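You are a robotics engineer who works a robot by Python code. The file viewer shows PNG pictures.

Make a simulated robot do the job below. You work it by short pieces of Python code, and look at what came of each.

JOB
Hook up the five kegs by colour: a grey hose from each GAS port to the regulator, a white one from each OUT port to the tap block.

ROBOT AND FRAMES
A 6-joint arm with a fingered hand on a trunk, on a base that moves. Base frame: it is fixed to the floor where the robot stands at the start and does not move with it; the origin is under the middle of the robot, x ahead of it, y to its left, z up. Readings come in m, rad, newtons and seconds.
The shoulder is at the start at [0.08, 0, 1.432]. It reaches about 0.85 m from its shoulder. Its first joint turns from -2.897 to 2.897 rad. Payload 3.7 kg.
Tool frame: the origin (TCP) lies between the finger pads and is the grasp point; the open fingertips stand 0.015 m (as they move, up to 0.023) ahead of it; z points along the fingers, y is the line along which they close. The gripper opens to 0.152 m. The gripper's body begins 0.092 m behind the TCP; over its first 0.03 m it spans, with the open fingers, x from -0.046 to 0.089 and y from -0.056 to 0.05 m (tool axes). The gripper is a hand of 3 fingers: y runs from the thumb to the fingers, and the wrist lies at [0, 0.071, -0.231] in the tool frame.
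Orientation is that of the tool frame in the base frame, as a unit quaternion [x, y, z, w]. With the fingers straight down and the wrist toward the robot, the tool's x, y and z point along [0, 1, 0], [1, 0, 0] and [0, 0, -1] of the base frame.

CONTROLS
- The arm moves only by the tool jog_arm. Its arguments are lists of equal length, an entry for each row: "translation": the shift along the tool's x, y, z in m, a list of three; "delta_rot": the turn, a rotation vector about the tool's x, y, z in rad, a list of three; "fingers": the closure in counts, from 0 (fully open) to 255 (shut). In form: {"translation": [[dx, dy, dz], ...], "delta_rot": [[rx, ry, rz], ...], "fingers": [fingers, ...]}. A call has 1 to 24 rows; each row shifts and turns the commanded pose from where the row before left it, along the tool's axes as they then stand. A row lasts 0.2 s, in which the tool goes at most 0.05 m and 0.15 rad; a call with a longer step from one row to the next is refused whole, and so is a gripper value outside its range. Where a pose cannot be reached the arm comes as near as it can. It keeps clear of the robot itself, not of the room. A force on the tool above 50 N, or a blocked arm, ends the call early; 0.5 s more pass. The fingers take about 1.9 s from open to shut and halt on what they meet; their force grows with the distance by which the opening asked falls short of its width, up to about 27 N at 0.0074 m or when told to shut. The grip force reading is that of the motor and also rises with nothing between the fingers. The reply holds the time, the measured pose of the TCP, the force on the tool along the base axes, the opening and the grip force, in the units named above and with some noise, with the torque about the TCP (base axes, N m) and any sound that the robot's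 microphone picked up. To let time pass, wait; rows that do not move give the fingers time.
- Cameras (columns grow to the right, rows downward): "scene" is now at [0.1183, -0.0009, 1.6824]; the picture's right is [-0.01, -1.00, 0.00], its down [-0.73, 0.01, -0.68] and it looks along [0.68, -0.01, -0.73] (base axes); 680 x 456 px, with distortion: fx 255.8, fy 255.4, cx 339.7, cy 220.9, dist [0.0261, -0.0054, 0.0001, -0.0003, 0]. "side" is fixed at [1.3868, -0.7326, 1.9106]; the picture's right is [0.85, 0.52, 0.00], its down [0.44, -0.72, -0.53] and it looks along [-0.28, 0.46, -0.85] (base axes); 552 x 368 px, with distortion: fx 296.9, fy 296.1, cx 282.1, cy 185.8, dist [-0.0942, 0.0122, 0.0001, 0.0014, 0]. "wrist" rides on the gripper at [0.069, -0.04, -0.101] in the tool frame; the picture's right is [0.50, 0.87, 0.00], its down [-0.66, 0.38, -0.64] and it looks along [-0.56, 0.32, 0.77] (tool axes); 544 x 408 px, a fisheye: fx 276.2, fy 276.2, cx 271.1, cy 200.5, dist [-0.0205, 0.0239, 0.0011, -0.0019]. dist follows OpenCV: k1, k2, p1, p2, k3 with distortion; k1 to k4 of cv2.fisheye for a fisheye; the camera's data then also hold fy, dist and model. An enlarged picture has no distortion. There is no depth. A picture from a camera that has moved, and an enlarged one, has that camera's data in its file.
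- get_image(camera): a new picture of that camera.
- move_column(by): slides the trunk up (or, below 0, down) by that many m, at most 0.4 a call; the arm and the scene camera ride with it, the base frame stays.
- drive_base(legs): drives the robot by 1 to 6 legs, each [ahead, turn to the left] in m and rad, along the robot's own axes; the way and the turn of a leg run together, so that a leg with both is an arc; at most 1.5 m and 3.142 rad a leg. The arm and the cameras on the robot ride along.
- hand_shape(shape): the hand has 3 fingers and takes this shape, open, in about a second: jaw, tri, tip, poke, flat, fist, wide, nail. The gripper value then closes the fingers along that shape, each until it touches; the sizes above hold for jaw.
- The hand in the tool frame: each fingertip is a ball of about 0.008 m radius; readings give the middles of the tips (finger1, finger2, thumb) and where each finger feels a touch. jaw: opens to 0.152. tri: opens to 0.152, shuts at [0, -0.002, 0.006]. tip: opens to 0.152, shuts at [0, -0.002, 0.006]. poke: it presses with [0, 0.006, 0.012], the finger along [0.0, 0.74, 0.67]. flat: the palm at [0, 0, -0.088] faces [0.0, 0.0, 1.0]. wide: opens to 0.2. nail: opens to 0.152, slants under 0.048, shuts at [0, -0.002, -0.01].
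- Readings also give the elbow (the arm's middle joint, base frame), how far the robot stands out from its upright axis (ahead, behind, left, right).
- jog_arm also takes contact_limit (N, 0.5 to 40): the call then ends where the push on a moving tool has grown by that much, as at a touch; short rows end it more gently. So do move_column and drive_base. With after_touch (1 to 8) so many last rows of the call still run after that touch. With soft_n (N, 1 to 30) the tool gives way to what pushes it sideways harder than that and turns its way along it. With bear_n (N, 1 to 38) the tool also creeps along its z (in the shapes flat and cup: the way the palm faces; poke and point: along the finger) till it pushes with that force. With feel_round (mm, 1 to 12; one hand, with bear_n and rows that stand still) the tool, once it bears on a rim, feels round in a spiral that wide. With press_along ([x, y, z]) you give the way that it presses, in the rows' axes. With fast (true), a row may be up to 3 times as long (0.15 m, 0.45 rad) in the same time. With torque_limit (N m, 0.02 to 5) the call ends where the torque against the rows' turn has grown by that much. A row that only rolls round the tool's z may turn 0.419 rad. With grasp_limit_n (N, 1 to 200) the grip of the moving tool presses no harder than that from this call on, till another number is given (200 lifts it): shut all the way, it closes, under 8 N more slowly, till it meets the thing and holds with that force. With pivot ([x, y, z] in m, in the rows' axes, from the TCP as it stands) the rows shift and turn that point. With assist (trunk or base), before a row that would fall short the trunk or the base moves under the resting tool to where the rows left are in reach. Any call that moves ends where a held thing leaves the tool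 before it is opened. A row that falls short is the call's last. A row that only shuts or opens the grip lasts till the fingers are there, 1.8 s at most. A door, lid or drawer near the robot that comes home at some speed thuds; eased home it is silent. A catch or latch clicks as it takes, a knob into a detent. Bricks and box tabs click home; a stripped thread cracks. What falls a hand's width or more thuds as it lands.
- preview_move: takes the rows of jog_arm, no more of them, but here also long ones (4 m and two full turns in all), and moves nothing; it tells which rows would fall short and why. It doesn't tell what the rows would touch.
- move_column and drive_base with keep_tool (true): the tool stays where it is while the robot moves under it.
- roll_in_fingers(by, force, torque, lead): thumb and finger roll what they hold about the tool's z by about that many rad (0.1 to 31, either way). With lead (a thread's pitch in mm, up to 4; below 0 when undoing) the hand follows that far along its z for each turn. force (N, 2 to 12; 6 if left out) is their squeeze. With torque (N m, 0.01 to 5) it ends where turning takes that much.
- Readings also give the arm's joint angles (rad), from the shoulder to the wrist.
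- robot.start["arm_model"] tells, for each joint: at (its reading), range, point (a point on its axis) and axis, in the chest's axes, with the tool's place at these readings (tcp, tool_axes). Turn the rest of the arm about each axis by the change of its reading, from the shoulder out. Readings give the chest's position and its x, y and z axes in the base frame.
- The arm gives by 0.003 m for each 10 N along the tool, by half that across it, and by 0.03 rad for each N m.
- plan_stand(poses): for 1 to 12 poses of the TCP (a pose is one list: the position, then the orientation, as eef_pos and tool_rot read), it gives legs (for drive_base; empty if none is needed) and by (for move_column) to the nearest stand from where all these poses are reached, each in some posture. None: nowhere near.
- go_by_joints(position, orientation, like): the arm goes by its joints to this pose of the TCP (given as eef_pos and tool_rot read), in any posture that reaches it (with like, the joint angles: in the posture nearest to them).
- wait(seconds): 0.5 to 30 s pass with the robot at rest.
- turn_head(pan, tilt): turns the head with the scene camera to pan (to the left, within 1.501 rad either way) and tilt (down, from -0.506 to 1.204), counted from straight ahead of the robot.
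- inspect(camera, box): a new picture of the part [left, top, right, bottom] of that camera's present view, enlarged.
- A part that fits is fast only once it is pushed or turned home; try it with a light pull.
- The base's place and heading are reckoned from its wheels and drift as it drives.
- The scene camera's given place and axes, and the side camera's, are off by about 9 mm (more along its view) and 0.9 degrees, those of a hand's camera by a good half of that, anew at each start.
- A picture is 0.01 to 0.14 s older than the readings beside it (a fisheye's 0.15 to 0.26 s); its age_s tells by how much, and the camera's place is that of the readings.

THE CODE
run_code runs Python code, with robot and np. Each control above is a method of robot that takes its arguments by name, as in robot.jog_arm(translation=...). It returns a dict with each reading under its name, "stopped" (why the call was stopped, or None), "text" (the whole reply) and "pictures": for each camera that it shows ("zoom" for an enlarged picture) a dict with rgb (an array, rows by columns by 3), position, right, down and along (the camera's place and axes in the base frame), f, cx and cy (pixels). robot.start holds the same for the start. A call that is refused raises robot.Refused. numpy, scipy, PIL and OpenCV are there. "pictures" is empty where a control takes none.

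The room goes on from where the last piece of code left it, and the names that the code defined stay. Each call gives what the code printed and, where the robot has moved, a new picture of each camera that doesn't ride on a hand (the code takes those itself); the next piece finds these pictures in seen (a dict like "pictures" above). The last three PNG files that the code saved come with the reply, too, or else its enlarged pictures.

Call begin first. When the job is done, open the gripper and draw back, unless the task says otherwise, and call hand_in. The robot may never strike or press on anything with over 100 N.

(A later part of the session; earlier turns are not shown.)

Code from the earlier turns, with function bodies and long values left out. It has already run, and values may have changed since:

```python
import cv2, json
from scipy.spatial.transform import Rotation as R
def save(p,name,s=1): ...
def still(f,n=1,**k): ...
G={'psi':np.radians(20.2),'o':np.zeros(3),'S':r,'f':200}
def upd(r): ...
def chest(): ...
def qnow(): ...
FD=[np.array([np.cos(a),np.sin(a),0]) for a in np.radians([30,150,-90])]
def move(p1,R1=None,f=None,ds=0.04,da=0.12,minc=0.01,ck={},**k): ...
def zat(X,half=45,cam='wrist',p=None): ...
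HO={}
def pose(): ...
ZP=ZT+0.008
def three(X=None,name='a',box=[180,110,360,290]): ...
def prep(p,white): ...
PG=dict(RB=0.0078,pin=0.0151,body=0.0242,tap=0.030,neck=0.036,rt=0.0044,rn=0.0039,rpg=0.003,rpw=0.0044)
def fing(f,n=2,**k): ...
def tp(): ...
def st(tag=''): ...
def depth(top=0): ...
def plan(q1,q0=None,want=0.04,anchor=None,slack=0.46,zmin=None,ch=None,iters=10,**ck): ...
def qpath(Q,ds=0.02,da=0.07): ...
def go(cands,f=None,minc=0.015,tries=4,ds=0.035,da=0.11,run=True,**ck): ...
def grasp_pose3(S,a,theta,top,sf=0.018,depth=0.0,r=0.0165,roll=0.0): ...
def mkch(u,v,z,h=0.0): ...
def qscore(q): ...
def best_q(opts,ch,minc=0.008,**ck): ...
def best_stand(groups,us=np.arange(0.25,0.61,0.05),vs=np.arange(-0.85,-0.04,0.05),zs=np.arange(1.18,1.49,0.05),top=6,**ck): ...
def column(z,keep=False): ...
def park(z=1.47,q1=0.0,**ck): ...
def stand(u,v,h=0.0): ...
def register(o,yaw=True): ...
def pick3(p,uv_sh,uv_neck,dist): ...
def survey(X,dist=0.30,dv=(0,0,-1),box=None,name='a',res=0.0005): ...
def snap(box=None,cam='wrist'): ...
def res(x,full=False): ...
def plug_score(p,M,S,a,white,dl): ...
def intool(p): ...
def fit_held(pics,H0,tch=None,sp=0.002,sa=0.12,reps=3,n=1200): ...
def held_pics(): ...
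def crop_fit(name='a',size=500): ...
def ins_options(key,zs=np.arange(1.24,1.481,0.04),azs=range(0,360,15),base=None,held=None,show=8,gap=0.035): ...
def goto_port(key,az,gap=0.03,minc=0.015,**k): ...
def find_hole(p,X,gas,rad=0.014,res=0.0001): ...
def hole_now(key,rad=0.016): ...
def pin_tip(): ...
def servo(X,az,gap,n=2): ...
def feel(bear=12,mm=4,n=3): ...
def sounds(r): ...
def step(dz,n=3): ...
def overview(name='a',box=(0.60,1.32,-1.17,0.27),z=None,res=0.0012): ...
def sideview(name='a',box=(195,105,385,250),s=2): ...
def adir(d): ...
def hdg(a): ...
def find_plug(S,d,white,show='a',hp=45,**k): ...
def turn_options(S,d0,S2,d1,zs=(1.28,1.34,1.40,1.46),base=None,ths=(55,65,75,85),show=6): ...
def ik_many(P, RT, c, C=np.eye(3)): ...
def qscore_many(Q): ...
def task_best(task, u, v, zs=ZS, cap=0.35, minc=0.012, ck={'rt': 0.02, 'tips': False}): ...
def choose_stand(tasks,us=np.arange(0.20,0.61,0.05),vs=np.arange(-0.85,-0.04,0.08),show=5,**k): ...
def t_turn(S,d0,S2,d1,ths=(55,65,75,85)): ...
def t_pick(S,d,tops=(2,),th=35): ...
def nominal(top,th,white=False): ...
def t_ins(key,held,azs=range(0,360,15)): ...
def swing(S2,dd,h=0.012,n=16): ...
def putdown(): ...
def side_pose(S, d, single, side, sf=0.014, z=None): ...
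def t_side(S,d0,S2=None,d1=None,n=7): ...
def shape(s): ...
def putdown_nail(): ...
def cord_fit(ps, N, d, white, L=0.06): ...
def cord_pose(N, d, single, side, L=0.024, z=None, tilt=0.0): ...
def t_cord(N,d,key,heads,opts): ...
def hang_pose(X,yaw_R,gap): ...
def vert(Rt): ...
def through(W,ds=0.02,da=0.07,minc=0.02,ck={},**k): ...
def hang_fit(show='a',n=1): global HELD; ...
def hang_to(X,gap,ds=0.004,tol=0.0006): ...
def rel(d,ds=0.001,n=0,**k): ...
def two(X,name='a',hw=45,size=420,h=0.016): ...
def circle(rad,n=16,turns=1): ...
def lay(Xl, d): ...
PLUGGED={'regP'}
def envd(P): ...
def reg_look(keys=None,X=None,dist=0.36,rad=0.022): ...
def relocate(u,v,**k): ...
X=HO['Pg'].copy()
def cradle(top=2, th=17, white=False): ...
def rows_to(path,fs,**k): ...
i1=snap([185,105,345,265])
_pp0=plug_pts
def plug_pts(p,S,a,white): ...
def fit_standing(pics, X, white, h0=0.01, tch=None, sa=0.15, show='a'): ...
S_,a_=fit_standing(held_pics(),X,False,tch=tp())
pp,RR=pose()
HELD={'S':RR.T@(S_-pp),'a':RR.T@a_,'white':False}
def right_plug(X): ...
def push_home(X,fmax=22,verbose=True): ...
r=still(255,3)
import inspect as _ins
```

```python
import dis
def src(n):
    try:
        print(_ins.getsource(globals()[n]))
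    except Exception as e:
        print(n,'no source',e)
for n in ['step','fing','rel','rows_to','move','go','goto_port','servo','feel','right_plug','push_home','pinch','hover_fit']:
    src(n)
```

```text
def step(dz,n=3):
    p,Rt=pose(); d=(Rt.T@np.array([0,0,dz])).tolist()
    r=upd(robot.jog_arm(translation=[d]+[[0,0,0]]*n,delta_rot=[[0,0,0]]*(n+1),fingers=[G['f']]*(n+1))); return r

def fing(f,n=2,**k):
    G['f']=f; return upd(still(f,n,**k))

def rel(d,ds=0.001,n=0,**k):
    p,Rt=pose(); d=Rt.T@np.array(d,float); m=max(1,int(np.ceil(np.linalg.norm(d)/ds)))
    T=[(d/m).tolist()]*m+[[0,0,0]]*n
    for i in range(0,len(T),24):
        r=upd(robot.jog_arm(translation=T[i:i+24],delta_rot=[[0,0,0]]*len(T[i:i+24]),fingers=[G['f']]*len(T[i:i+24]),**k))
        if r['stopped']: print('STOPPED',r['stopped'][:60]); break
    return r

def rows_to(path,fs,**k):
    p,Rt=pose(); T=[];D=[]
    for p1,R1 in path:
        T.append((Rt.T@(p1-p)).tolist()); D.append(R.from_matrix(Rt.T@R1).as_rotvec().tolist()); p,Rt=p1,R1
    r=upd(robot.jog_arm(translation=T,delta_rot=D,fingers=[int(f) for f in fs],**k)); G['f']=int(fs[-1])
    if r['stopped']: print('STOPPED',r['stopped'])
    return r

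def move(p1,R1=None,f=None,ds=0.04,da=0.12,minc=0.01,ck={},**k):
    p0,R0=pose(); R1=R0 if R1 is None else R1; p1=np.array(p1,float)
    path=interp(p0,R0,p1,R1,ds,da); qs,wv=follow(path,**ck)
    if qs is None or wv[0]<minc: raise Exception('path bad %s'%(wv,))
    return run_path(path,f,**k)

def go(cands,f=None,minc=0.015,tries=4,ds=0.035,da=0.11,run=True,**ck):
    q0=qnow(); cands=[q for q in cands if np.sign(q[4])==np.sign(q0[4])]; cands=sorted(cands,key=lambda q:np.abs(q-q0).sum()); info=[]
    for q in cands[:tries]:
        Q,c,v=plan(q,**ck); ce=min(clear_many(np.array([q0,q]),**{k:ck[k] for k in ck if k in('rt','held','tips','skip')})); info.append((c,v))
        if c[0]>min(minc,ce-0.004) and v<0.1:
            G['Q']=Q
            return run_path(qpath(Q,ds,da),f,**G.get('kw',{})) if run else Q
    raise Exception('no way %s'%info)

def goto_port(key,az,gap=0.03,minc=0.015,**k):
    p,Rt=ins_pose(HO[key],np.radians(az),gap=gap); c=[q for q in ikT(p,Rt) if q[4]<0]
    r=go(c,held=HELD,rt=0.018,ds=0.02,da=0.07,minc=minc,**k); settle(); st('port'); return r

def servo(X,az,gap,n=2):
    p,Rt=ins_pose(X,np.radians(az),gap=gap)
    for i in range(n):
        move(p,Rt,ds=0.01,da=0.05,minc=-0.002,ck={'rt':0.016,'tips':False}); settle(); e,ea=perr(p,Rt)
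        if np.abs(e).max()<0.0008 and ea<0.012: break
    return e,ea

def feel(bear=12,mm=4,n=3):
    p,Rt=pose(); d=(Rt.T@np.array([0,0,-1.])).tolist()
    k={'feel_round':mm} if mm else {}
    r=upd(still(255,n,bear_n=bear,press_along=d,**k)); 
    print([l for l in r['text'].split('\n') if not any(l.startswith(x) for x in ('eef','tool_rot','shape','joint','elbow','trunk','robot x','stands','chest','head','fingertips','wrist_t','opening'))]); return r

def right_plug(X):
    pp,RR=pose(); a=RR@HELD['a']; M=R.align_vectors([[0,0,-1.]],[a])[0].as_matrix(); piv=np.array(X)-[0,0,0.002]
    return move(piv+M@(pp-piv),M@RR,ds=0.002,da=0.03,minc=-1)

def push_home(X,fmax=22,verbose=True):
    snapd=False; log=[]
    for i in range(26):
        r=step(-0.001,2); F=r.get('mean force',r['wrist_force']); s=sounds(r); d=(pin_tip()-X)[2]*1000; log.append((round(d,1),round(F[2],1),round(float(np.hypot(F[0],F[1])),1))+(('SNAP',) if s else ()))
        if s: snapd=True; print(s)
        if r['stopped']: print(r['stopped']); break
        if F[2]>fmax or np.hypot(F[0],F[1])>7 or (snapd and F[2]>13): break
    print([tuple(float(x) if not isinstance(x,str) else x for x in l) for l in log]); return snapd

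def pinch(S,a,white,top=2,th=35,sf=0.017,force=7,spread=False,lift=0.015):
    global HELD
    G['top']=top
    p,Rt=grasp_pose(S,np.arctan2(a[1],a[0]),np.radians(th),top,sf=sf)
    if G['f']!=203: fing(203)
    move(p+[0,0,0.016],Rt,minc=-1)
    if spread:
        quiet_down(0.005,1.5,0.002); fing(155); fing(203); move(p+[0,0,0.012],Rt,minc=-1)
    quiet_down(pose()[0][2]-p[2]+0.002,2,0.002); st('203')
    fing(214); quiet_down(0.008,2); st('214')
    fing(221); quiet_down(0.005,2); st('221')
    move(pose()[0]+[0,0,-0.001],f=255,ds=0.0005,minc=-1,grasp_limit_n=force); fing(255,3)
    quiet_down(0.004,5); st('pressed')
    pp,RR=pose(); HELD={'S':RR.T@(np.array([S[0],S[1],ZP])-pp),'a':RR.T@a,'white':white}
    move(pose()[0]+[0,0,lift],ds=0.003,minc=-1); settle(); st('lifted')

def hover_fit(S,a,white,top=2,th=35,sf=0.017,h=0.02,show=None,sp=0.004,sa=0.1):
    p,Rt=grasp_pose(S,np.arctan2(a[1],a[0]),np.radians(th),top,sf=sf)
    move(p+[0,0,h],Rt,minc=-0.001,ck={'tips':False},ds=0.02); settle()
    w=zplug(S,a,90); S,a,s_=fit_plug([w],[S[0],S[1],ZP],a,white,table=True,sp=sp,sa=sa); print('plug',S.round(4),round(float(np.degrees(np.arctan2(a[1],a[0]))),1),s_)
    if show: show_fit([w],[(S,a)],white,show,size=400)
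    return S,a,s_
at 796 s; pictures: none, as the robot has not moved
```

```python
for i in range(8):
    r=step(0.0008,2); F=r.get('mean force',r['wrist_force']); print(np.round(F,1), round((pin_tip()-HO['Pg'])[2]*1000,1), sounds(r))
    if F[2]<-1.8: break
st('pull')
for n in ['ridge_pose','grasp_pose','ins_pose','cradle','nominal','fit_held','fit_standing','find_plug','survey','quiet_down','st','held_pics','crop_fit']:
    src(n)
```

```text
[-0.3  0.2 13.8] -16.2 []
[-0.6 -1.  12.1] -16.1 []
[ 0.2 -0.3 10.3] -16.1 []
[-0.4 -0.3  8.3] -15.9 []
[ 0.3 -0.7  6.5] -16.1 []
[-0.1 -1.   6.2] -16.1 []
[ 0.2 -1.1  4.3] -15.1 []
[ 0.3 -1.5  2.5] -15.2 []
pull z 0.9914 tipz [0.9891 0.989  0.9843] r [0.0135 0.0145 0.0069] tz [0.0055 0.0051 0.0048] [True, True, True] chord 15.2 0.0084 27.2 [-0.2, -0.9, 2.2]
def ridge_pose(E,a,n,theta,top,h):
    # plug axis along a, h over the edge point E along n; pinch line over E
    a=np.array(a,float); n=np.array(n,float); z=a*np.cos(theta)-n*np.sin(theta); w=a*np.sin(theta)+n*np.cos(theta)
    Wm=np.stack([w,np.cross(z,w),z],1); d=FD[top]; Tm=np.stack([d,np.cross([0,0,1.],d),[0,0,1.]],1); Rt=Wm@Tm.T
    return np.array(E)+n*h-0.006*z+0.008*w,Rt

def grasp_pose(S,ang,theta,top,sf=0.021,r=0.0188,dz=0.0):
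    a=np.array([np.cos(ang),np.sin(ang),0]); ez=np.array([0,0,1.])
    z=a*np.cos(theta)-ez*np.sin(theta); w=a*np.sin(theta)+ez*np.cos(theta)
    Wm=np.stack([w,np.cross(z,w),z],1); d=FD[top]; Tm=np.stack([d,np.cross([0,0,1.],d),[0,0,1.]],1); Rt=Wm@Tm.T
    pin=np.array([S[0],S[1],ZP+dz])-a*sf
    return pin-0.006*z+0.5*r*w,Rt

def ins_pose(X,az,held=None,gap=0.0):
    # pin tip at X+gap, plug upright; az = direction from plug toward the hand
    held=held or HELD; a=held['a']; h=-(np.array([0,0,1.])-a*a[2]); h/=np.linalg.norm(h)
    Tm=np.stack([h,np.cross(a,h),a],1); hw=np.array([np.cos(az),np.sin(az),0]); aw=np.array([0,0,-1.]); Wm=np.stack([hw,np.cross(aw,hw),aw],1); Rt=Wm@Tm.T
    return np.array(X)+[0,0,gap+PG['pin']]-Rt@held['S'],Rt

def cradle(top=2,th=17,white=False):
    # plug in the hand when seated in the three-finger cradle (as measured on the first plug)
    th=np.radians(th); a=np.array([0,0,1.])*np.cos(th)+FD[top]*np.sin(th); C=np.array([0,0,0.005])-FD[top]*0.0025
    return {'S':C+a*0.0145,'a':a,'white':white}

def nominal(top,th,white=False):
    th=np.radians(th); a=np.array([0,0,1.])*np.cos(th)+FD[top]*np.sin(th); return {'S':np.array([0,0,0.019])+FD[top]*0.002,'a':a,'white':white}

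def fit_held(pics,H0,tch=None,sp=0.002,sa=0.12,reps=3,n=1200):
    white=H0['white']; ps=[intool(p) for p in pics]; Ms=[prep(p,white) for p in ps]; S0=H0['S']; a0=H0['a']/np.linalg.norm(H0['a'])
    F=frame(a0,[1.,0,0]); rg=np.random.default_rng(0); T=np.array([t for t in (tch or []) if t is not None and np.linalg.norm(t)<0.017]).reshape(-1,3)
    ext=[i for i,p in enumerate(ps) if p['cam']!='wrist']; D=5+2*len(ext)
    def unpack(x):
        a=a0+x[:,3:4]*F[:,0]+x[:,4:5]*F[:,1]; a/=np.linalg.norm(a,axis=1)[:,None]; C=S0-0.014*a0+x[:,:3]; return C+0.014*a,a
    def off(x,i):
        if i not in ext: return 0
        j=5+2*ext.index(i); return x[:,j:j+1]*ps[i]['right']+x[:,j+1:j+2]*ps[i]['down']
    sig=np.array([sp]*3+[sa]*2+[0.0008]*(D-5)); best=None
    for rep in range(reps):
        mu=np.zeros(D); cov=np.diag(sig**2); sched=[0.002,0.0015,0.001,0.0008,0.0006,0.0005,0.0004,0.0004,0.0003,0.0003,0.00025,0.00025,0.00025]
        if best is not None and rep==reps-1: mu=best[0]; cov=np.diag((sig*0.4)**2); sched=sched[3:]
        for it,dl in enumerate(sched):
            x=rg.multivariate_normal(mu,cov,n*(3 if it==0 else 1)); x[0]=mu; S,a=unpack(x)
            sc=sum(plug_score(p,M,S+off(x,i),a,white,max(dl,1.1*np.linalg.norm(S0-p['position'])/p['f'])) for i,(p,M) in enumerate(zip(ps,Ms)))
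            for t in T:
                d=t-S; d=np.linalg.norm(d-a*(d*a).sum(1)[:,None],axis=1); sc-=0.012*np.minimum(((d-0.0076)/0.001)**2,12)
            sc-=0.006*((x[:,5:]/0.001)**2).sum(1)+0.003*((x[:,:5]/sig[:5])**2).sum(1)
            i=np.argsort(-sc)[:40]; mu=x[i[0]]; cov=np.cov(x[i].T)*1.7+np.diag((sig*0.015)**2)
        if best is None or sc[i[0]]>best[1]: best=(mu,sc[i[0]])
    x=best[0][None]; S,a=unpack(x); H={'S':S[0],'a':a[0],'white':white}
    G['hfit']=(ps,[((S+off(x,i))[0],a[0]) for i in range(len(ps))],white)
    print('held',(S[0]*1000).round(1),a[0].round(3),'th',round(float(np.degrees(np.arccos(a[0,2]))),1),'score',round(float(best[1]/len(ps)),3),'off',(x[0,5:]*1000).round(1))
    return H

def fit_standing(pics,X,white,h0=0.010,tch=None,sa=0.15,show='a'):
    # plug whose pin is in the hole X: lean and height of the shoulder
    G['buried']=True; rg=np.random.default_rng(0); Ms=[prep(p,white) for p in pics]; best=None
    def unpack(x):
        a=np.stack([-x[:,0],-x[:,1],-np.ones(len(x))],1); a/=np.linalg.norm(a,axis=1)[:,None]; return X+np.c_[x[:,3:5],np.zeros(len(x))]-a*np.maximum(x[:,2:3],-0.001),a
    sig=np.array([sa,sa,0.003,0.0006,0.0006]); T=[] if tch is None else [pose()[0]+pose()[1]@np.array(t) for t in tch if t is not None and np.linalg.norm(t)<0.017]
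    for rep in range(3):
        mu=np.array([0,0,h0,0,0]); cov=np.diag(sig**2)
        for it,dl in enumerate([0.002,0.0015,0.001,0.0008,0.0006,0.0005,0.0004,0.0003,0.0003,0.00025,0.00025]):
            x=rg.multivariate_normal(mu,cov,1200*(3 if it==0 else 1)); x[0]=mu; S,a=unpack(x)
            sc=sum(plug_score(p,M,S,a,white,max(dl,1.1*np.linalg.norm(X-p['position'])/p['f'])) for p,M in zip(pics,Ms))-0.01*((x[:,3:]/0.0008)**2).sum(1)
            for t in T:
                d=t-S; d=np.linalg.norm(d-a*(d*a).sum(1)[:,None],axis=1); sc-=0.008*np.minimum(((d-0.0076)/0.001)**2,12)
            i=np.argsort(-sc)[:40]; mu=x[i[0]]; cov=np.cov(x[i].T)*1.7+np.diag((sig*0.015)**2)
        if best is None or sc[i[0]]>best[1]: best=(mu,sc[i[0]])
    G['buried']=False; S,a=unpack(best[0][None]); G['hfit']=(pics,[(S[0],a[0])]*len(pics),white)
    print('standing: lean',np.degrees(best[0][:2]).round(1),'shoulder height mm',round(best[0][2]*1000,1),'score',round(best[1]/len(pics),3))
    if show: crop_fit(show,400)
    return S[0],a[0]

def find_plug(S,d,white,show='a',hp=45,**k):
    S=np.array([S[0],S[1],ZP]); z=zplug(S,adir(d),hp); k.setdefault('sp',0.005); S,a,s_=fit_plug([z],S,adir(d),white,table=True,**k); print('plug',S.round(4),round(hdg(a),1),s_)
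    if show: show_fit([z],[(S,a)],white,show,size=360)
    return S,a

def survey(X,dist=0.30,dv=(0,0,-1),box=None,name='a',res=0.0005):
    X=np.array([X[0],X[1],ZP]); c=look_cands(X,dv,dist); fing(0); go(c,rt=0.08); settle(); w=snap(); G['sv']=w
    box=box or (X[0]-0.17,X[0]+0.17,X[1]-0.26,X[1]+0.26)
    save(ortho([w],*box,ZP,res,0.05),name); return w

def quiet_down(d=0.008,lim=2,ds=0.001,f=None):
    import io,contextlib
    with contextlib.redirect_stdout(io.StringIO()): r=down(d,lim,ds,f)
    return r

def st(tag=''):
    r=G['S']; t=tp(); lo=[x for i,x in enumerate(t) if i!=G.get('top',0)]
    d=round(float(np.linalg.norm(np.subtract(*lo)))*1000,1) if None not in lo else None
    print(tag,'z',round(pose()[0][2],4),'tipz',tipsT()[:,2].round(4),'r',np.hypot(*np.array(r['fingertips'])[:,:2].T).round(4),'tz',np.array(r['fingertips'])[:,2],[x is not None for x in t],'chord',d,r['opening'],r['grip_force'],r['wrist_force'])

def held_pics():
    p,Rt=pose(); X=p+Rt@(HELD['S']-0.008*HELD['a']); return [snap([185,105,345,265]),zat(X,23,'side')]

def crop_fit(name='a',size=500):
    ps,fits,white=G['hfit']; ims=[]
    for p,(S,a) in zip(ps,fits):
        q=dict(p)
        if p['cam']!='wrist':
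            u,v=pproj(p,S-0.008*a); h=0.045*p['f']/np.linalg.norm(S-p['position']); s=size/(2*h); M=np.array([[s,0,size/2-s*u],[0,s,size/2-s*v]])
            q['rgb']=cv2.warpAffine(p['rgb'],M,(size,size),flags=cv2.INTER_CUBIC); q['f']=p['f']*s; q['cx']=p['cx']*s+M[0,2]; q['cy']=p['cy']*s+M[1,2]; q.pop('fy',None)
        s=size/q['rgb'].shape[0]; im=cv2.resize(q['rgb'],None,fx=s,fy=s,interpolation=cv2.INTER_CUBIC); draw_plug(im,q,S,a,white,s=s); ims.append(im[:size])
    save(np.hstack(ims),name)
at 805 s; pictures: scene, side
```

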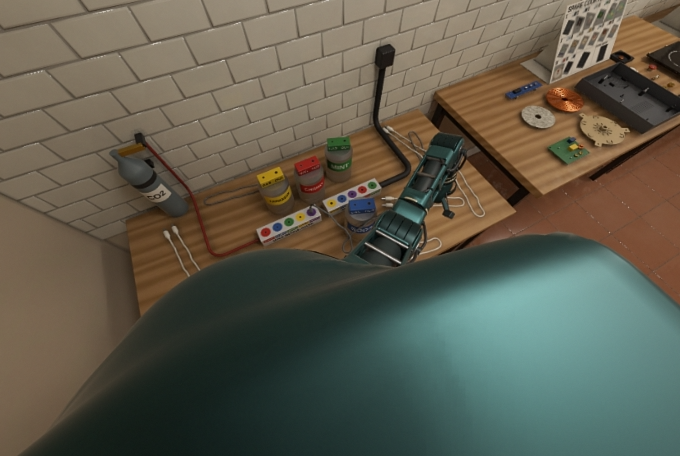

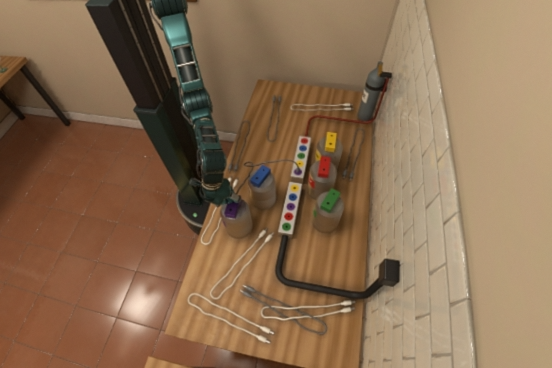

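```python
for i in range(5):
    r=step(0.0008,2); F=r.get('mean force',r['wrist_force']); print(np.round(F,1), round((pin_tip()-HO['Pg'])[2]*1000,1), sounds(r))
    if F[2]<-2.0: break
st('pull')
fing(226); st('226')
fing(214); st('214')
r=rel([0,0,0.012],0.002,contact_limit=3); st('up')
fing(203)
r=rel([0,0,0.03],0.004,contact_limit=3); st('up')
PLUGGED.add('Pg'); G['target']=None
w=snap([150,80,400,330]); s=zat(HO['Pg'],40,'side'); save(np.hstack([cv2.resize(w['rgb'],(600,600)),cv2.resize(s['rgb'],(600,600))]),'a')
```

```text
[ 0.  -1.7  3.1] -15.2 []
[-0.2 -2.2  1. ] -16.2 []
[-0.9 -2.3  0.3] -15.9 []
[-1.3 -2.1  0. ] -15.9 []
[-0.9 -2.5 -0.1] -15.6 []
pull z 0.9909 tipz [0.9887 0.9876 0.9838] r [0.0135 0.0138 0.0069] tz [0.0055 0.0061 0.0048] [True, True, True] chord 16.0 0.0083 26.8 [-1.2, -2.2, 0.1]
226 z 0.9926 tipz [0.9913 0.9904 0.9838] r [0.0179 0.0168 0.0121] tz [0.0056 0.0056 0.0045] [False, True, False] chord None 0.0169 0.0 [0.4, -0.5, -0.4]
214 z 0.9951 tipz [0.9925 0.9933 0.9835] r [0.0208 0.0207 0.0188] tz [0.0076 0.0058 0.0048] [False, False, True] chord None 0.0253 0.1 [-0.4, 0.7, 5.3]
up z 1.0056 tipz [1.003  1.0036 0.9911] r [0.0208 0.0207 0.0214] tz [0.0076 0.0058 0.0068] [False, False, False] chord None 0.0251 0.1 [0.1, -0.8, 0.6]
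up z 1.0361 tipz [1.0359 1.0345 1.0206] r [0.0237 0.0244 0.0245] tz [0.0058 0.006  0.0066] [False, False, False] chord None 0.0312 0.0 [-0.1, 0.5, 0.9]
at 817 s; pictures: scene, side, a.png
```

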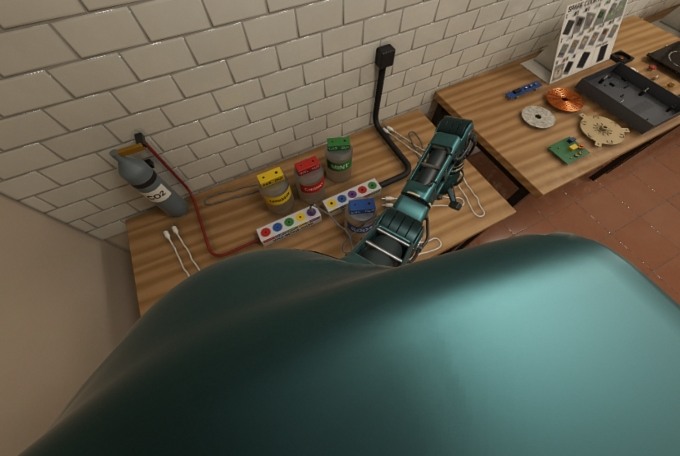

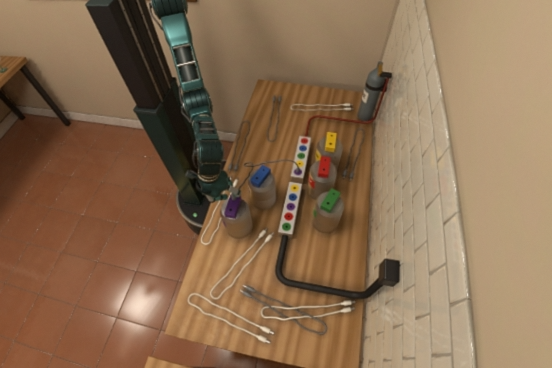

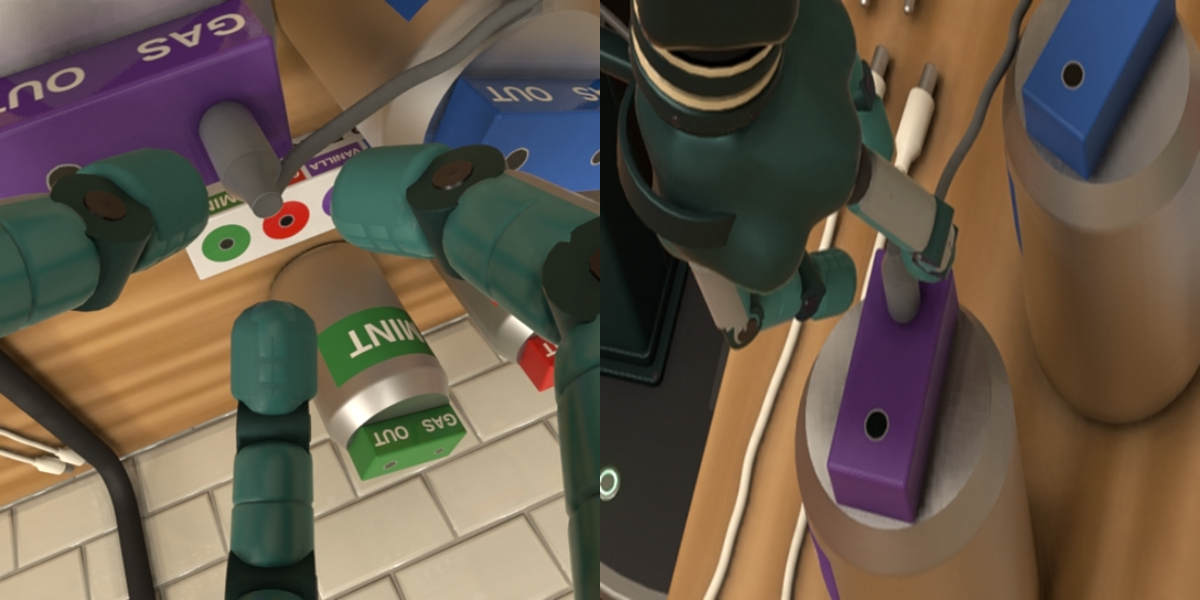

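```python
r=rel([0,0,0.06],0.02); st('up')
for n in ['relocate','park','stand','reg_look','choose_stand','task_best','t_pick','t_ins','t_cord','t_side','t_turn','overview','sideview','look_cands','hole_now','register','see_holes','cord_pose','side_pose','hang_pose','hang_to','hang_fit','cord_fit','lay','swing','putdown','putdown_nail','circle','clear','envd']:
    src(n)
```

```text
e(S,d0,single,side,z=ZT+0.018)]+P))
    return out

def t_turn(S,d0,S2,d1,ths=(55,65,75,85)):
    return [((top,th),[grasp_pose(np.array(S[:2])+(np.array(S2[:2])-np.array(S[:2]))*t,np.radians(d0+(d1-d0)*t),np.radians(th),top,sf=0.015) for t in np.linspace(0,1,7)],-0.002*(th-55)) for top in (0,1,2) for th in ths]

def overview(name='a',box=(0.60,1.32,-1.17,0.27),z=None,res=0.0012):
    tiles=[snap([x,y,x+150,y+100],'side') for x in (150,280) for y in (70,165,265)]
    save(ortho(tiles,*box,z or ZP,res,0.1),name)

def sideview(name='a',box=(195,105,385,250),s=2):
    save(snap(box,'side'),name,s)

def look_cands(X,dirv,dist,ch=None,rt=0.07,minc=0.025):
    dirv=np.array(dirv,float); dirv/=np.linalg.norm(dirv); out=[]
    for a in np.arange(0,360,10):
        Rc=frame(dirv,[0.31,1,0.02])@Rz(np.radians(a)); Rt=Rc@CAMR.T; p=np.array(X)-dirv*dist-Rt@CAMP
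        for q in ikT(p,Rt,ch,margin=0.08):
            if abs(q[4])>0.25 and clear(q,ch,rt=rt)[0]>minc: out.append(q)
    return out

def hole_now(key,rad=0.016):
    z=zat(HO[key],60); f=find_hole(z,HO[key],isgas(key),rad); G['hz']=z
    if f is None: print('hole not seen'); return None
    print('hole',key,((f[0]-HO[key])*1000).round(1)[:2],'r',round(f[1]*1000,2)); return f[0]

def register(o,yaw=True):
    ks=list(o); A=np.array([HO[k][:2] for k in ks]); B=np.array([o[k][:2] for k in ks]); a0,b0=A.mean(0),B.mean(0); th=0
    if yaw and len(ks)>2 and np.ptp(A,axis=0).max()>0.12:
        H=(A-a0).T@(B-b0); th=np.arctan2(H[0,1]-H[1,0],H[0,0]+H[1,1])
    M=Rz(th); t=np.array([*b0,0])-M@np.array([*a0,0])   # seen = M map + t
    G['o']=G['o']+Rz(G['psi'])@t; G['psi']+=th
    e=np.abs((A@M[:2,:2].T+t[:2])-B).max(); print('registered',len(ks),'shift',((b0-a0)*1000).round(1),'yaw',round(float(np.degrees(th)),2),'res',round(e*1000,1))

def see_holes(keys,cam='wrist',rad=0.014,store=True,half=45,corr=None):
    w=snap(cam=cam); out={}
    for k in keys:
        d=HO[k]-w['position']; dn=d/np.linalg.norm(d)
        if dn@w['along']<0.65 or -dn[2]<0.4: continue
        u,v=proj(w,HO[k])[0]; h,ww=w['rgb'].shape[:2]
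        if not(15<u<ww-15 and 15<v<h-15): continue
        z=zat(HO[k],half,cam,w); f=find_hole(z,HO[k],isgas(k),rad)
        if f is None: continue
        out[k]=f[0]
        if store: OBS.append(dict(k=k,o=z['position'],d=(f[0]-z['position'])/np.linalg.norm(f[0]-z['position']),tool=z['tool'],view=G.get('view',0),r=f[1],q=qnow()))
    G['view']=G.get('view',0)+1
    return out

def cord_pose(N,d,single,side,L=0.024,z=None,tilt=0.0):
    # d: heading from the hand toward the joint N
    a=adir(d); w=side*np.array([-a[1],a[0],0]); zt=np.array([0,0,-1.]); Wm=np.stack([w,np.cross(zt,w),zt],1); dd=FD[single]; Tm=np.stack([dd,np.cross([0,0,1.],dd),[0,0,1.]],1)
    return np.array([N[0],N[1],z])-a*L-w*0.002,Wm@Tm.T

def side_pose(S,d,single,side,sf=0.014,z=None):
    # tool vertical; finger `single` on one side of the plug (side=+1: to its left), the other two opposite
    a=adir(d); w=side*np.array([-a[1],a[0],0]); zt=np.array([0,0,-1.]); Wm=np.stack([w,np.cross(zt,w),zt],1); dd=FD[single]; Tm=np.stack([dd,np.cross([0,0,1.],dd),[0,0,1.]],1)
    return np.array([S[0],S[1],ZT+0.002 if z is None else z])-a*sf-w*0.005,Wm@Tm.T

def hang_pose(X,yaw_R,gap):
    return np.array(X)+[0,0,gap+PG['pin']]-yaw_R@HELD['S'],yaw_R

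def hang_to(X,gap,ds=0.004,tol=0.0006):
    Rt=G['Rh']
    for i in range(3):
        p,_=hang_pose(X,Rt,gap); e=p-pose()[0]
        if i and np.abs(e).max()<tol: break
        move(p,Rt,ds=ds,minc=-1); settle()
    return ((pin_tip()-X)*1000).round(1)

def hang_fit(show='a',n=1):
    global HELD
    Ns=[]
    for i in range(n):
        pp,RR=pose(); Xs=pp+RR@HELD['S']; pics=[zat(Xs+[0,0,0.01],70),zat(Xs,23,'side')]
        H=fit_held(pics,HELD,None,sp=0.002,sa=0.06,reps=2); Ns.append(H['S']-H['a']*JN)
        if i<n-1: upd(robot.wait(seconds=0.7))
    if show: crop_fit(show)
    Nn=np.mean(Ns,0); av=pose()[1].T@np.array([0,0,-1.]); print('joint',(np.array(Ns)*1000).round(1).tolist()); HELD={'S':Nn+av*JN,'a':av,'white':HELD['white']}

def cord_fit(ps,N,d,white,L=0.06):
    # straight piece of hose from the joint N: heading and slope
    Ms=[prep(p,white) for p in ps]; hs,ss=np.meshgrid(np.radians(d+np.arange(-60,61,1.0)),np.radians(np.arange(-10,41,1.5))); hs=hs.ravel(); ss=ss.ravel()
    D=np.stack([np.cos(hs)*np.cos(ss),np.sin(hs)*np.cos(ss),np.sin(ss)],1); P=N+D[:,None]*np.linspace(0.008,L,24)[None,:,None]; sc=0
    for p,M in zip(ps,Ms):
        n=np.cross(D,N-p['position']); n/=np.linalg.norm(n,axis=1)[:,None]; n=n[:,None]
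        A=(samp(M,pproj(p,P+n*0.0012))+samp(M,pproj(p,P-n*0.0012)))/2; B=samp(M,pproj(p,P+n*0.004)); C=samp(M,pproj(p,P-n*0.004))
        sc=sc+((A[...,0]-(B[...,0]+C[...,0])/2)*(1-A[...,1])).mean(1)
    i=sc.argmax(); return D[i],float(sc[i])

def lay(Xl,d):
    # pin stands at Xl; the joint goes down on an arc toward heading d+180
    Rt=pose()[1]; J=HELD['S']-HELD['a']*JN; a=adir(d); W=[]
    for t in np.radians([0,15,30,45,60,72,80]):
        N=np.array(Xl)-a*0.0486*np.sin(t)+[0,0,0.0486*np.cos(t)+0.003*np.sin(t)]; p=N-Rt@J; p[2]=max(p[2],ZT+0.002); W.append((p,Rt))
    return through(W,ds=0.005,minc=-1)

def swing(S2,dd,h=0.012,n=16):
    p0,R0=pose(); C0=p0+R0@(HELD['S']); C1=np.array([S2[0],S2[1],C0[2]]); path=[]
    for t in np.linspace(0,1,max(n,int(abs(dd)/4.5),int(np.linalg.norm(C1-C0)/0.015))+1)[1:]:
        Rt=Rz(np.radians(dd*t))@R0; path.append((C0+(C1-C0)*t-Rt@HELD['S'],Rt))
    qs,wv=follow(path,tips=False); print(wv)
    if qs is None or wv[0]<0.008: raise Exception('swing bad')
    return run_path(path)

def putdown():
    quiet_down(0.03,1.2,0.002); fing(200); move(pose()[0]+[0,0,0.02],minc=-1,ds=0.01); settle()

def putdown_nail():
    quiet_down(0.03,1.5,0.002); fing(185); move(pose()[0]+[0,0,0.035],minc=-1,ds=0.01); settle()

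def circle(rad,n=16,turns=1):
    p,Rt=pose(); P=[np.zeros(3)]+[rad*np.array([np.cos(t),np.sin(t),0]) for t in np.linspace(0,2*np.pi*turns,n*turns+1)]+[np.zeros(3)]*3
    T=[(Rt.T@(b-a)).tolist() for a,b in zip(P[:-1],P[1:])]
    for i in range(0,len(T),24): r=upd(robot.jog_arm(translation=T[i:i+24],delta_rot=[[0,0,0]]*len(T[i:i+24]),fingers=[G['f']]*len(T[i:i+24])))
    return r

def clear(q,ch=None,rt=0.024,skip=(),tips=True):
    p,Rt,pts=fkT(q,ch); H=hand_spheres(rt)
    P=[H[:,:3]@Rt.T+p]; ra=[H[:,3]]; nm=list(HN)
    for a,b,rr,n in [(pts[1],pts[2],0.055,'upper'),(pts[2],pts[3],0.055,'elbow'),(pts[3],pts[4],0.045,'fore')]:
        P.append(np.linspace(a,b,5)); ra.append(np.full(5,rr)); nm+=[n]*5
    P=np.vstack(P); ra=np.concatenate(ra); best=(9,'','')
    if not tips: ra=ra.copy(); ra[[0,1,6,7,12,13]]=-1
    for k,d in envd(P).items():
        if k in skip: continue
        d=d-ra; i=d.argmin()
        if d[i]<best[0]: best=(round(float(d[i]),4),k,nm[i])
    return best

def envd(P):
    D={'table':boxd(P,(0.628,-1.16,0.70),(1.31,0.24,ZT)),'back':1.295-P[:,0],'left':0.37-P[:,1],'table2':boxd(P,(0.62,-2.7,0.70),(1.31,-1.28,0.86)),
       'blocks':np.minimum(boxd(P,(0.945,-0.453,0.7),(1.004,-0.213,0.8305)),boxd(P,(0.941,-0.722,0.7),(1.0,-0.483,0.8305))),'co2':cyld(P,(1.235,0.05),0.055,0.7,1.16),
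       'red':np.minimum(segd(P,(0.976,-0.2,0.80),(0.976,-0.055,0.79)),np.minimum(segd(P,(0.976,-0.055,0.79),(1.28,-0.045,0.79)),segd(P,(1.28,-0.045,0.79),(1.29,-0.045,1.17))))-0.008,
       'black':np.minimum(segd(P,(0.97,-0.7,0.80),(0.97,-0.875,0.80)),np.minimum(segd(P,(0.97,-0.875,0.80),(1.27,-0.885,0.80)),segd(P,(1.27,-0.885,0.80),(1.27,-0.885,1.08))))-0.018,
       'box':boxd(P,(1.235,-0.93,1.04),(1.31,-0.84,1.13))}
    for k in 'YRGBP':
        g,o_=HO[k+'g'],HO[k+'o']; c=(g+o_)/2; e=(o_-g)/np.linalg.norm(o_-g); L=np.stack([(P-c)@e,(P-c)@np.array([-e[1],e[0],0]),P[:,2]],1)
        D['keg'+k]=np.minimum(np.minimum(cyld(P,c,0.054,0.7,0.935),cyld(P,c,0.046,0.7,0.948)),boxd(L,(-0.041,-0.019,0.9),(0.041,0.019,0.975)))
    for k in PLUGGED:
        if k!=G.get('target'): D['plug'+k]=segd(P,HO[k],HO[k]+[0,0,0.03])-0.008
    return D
at 818 s; pictures: scene, side
```

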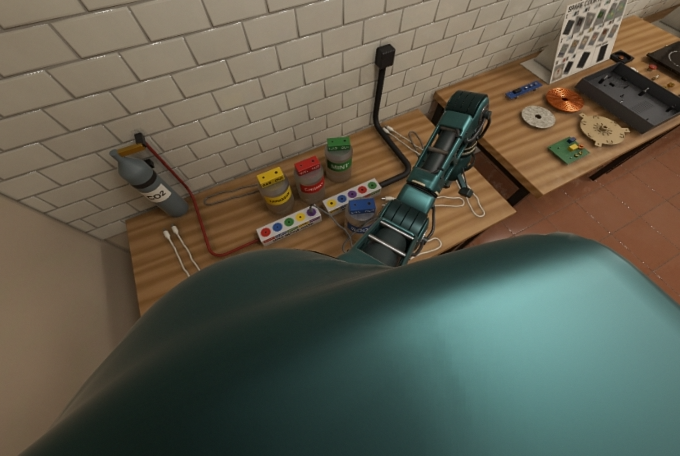

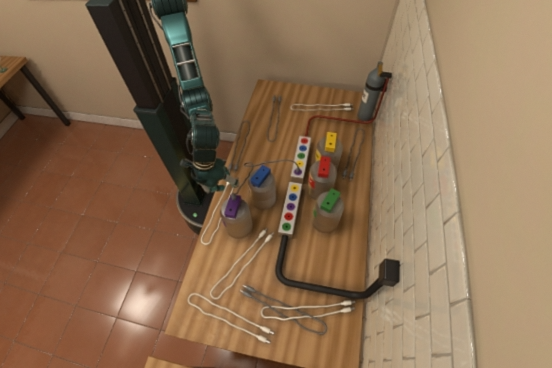

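```python
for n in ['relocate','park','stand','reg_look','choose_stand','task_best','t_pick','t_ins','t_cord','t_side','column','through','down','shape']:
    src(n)
print(FD)
overview('a')
```

```text
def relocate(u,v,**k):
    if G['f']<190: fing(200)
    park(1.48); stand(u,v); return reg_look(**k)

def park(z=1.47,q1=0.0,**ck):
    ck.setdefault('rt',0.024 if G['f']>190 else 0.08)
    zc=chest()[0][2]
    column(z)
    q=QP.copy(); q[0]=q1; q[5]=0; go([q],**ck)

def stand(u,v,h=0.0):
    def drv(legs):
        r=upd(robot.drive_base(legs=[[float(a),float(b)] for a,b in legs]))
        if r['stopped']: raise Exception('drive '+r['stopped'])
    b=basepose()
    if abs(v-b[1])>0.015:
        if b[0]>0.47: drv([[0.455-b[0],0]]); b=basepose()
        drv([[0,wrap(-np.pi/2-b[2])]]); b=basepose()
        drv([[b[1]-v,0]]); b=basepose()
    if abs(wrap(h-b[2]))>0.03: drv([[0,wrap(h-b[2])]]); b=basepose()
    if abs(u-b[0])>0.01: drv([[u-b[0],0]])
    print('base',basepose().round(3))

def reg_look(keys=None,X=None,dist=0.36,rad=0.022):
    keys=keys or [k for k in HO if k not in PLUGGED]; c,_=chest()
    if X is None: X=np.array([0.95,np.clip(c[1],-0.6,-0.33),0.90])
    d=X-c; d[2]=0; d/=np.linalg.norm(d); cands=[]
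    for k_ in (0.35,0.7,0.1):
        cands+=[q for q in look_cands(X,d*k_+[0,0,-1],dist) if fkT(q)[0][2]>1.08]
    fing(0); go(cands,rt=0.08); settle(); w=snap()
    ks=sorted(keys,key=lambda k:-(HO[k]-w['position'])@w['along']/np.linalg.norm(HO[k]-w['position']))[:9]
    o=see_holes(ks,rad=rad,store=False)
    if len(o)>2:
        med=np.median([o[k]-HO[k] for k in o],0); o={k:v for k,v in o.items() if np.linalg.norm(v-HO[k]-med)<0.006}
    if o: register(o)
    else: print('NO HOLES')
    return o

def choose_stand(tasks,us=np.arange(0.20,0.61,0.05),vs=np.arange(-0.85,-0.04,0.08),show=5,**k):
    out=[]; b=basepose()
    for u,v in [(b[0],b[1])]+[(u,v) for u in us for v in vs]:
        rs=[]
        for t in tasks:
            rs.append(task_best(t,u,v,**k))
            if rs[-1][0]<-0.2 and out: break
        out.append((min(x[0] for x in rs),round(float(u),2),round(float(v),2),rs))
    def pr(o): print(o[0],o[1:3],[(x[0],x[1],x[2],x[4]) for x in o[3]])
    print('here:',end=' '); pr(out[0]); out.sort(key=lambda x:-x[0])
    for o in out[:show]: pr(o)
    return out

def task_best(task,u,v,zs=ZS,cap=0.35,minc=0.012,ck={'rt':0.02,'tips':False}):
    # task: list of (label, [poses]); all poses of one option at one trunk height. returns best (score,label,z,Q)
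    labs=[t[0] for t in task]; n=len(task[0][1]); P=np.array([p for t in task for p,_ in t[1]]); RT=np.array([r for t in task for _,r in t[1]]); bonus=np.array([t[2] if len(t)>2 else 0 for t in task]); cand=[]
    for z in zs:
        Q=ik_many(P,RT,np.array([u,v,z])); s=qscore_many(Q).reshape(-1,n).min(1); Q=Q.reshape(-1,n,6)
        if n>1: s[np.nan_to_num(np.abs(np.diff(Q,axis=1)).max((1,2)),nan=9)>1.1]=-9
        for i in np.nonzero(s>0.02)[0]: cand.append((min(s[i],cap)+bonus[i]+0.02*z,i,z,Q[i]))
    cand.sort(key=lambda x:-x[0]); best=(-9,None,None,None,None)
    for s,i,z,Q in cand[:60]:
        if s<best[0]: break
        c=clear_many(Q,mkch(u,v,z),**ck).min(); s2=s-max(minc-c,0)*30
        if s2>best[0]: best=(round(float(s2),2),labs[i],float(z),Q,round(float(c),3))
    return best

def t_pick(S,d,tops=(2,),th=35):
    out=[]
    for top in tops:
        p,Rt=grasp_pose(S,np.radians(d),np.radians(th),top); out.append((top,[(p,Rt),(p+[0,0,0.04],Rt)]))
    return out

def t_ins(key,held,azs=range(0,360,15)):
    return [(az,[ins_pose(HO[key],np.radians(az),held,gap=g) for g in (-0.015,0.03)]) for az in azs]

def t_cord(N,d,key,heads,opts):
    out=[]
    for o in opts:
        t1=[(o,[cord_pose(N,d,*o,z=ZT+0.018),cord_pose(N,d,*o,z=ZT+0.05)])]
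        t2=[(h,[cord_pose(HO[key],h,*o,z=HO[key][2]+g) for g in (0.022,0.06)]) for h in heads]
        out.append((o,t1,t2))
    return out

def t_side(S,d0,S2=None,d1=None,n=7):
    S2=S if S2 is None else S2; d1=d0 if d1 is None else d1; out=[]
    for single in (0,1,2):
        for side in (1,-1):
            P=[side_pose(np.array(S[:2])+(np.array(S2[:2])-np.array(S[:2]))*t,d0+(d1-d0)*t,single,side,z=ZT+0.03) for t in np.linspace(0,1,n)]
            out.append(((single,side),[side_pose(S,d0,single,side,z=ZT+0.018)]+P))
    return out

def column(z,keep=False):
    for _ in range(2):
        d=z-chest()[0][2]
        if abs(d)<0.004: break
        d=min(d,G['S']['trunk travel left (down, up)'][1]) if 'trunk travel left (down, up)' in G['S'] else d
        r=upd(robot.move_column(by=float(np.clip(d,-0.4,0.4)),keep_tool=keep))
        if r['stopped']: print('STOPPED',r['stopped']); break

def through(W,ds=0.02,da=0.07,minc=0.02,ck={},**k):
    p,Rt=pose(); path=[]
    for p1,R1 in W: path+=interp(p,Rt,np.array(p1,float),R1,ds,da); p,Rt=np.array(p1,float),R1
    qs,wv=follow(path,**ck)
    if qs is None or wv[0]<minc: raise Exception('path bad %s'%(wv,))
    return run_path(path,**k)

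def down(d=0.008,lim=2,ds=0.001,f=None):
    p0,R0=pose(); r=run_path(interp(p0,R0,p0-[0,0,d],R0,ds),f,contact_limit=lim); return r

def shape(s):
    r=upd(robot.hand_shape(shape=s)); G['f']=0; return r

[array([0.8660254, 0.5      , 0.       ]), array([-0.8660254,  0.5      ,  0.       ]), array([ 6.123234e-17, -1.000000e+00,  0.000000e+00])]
at 818 s; pictures: a.png
```

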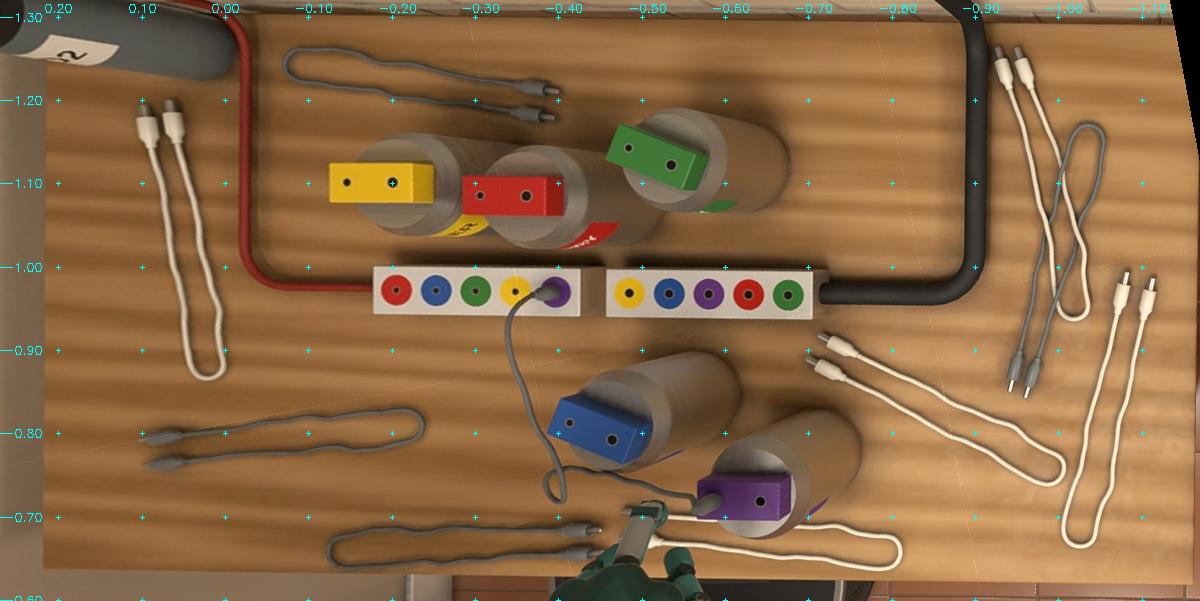

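```python
S1,a1=None,None
z=zat(np.array([0.79,0.06,ZP]),30,'side'); save(z,'a')
import time; t0=time.time()
out=choose_stand([t_pick((0.765,0.09),95),t_pick((0.795,0.09),95),t_ins('regY',cradle(2,17))],vs=np.arange(-0.53,-0.04,0.08),minc=0.004); print(time.time()-t0)
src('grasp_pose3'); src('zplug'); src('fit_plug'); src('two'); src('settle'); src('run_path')
```

```text
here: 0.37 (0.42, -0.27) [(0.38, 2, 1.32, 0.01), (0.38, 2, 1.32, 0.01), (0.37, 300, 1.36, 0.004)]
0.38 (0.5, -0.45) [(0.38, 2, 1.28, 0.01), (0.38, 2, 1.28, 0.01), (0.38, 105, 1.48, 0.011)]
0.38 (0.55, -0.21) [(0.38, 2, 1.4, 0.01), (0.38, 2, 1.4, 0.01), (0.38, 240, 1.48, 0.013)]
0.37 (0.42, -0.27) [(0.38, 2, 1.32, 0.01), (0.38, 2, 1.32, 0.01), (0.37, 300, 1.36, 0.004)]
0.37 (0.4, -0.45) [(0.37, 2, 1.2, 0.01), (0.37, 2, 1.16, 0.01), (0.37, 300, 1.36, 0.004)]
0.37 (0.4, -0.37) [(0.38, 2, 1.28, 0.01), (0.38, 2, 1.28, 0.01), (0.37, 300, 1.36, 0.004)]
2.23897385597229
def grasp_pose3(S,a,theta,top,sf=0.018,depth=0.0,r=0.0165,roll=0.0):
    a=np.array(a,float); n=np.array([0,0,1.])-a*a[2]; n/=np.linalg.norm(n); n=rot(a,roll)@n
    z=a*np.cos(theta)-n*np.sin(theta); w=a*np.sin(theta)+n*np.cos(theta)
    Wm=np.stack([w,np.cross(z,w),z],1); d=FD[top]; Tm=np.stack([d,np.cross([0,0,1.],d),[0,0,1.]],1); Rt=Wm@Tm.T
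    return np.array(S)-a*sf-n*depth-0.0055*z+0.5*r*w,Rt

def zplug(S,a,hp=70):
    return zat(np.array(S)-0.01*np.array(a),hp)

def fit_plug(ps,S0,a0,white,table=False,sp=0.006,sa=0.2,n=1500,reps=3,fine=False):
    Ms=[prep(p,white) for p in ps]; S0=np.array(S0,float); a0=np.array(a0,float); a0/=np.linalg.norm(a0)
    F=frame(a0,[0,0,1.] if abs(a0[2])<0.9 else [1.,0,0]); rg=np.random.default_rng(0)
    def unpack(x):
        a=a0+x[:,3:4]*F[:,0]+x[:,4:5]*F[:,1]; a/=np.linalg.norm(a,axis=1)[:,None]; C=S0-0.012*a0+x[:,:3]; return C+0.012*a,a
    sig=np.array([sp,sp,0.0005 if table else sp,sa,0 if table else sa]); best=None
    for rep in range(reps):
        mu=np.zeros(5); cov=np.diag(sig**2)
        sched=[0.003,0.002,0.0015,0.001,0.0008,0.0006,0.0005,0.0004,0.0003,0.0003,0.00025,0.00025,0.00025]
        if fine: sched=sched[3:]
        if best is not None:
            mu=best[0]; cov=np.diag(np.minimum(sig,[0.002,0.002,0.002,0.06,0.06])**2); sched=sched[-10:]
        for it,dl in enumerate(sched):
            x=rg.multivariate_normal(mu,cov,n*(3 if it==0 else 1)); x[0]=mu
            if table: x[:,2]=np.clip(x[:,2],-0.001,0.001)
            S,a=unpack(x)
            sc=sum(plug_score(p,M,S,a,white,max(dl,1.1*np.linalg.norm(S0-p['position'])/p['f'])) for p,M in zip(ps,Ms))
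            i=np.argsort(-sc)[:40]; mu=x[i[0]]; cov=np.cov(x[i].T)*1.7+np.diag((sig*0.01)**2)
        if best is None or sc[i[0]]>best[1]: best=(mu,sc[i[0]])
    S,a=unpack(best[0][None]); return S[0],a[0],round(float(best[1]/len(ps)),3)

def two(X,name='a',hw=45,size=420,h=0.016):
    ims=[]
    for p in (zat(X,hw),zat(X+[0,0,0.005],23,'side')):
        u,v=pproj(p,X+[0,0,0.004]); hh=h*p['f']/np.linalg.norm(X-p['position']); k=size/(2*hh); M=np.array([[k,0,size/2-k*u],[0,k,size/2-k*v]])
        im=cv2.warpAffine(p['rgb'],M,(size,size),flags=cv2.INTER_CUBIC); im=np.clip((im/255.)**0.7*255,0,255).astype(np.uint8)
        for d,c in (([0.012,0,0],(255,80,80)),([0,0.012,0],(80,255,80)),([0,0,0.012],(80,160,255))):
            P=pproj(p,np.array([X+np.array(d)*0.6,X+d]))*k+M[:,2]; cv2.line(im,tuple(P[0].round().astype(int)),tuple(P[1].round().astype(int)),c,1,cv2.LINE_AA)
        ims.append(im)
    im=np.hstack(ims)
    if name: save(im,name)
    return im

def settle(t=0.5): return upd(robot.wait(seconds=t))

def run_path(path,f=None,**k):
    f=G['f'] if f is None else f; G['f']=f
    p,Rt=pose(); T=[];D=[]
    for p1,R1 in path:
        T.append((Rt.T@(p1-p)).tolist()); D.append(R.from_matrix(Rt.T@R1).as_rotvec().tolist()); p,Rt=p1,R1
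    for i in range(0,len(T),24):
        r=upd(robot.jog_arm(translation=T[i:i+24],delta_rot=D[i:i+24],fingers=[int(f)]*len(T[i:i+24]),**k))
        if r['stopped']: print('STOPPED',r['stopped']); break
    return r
at 818 s; pictures: a.png
```

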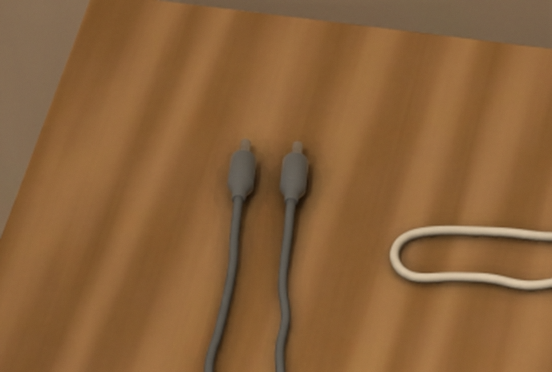

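```python
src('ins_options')
r=rel([0,0,0.06],0.03)
w=survey((0.79,0.04),dist=0.27,box=(0.68,0.92,-0.26,0.14),res=0.0004)
print(qnow().round(2),chest()[0])
Sr,ar=find_plug((0.765,0.088),97,False,show='b'); Sw,aw=find_plug((0.797,0.09),97,False,show='c')
```

```text
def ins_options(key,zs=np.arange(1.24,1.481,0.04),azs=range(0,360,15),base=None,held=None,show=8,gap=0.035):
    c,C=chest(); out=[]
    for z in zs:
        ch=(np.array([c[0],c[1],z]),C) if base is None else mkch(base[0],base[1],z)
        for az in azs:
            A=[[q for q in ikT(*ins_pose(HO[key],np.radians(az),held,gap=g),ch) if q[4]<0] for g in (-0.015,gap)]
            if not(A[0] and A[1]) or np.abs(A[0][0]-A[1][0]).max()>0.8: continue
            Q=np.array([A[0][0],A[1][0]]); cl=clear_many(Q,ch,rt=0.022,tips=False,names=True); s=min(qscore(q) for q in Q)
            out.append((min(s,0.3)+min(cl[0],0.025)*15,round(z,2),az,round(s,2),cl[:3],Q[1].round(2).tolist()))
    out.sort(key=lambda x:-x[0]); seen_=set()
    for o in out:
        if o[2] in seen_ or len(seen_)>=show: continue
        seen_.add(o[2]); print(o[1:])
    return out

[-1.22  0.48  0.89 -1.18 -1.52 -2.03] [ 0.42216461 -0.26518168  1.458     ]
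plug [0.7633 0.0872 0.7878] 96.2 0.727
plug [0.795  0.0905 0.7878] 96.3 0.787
at 828 s; pictures: scene, side, a.png, b.png, c.png
```

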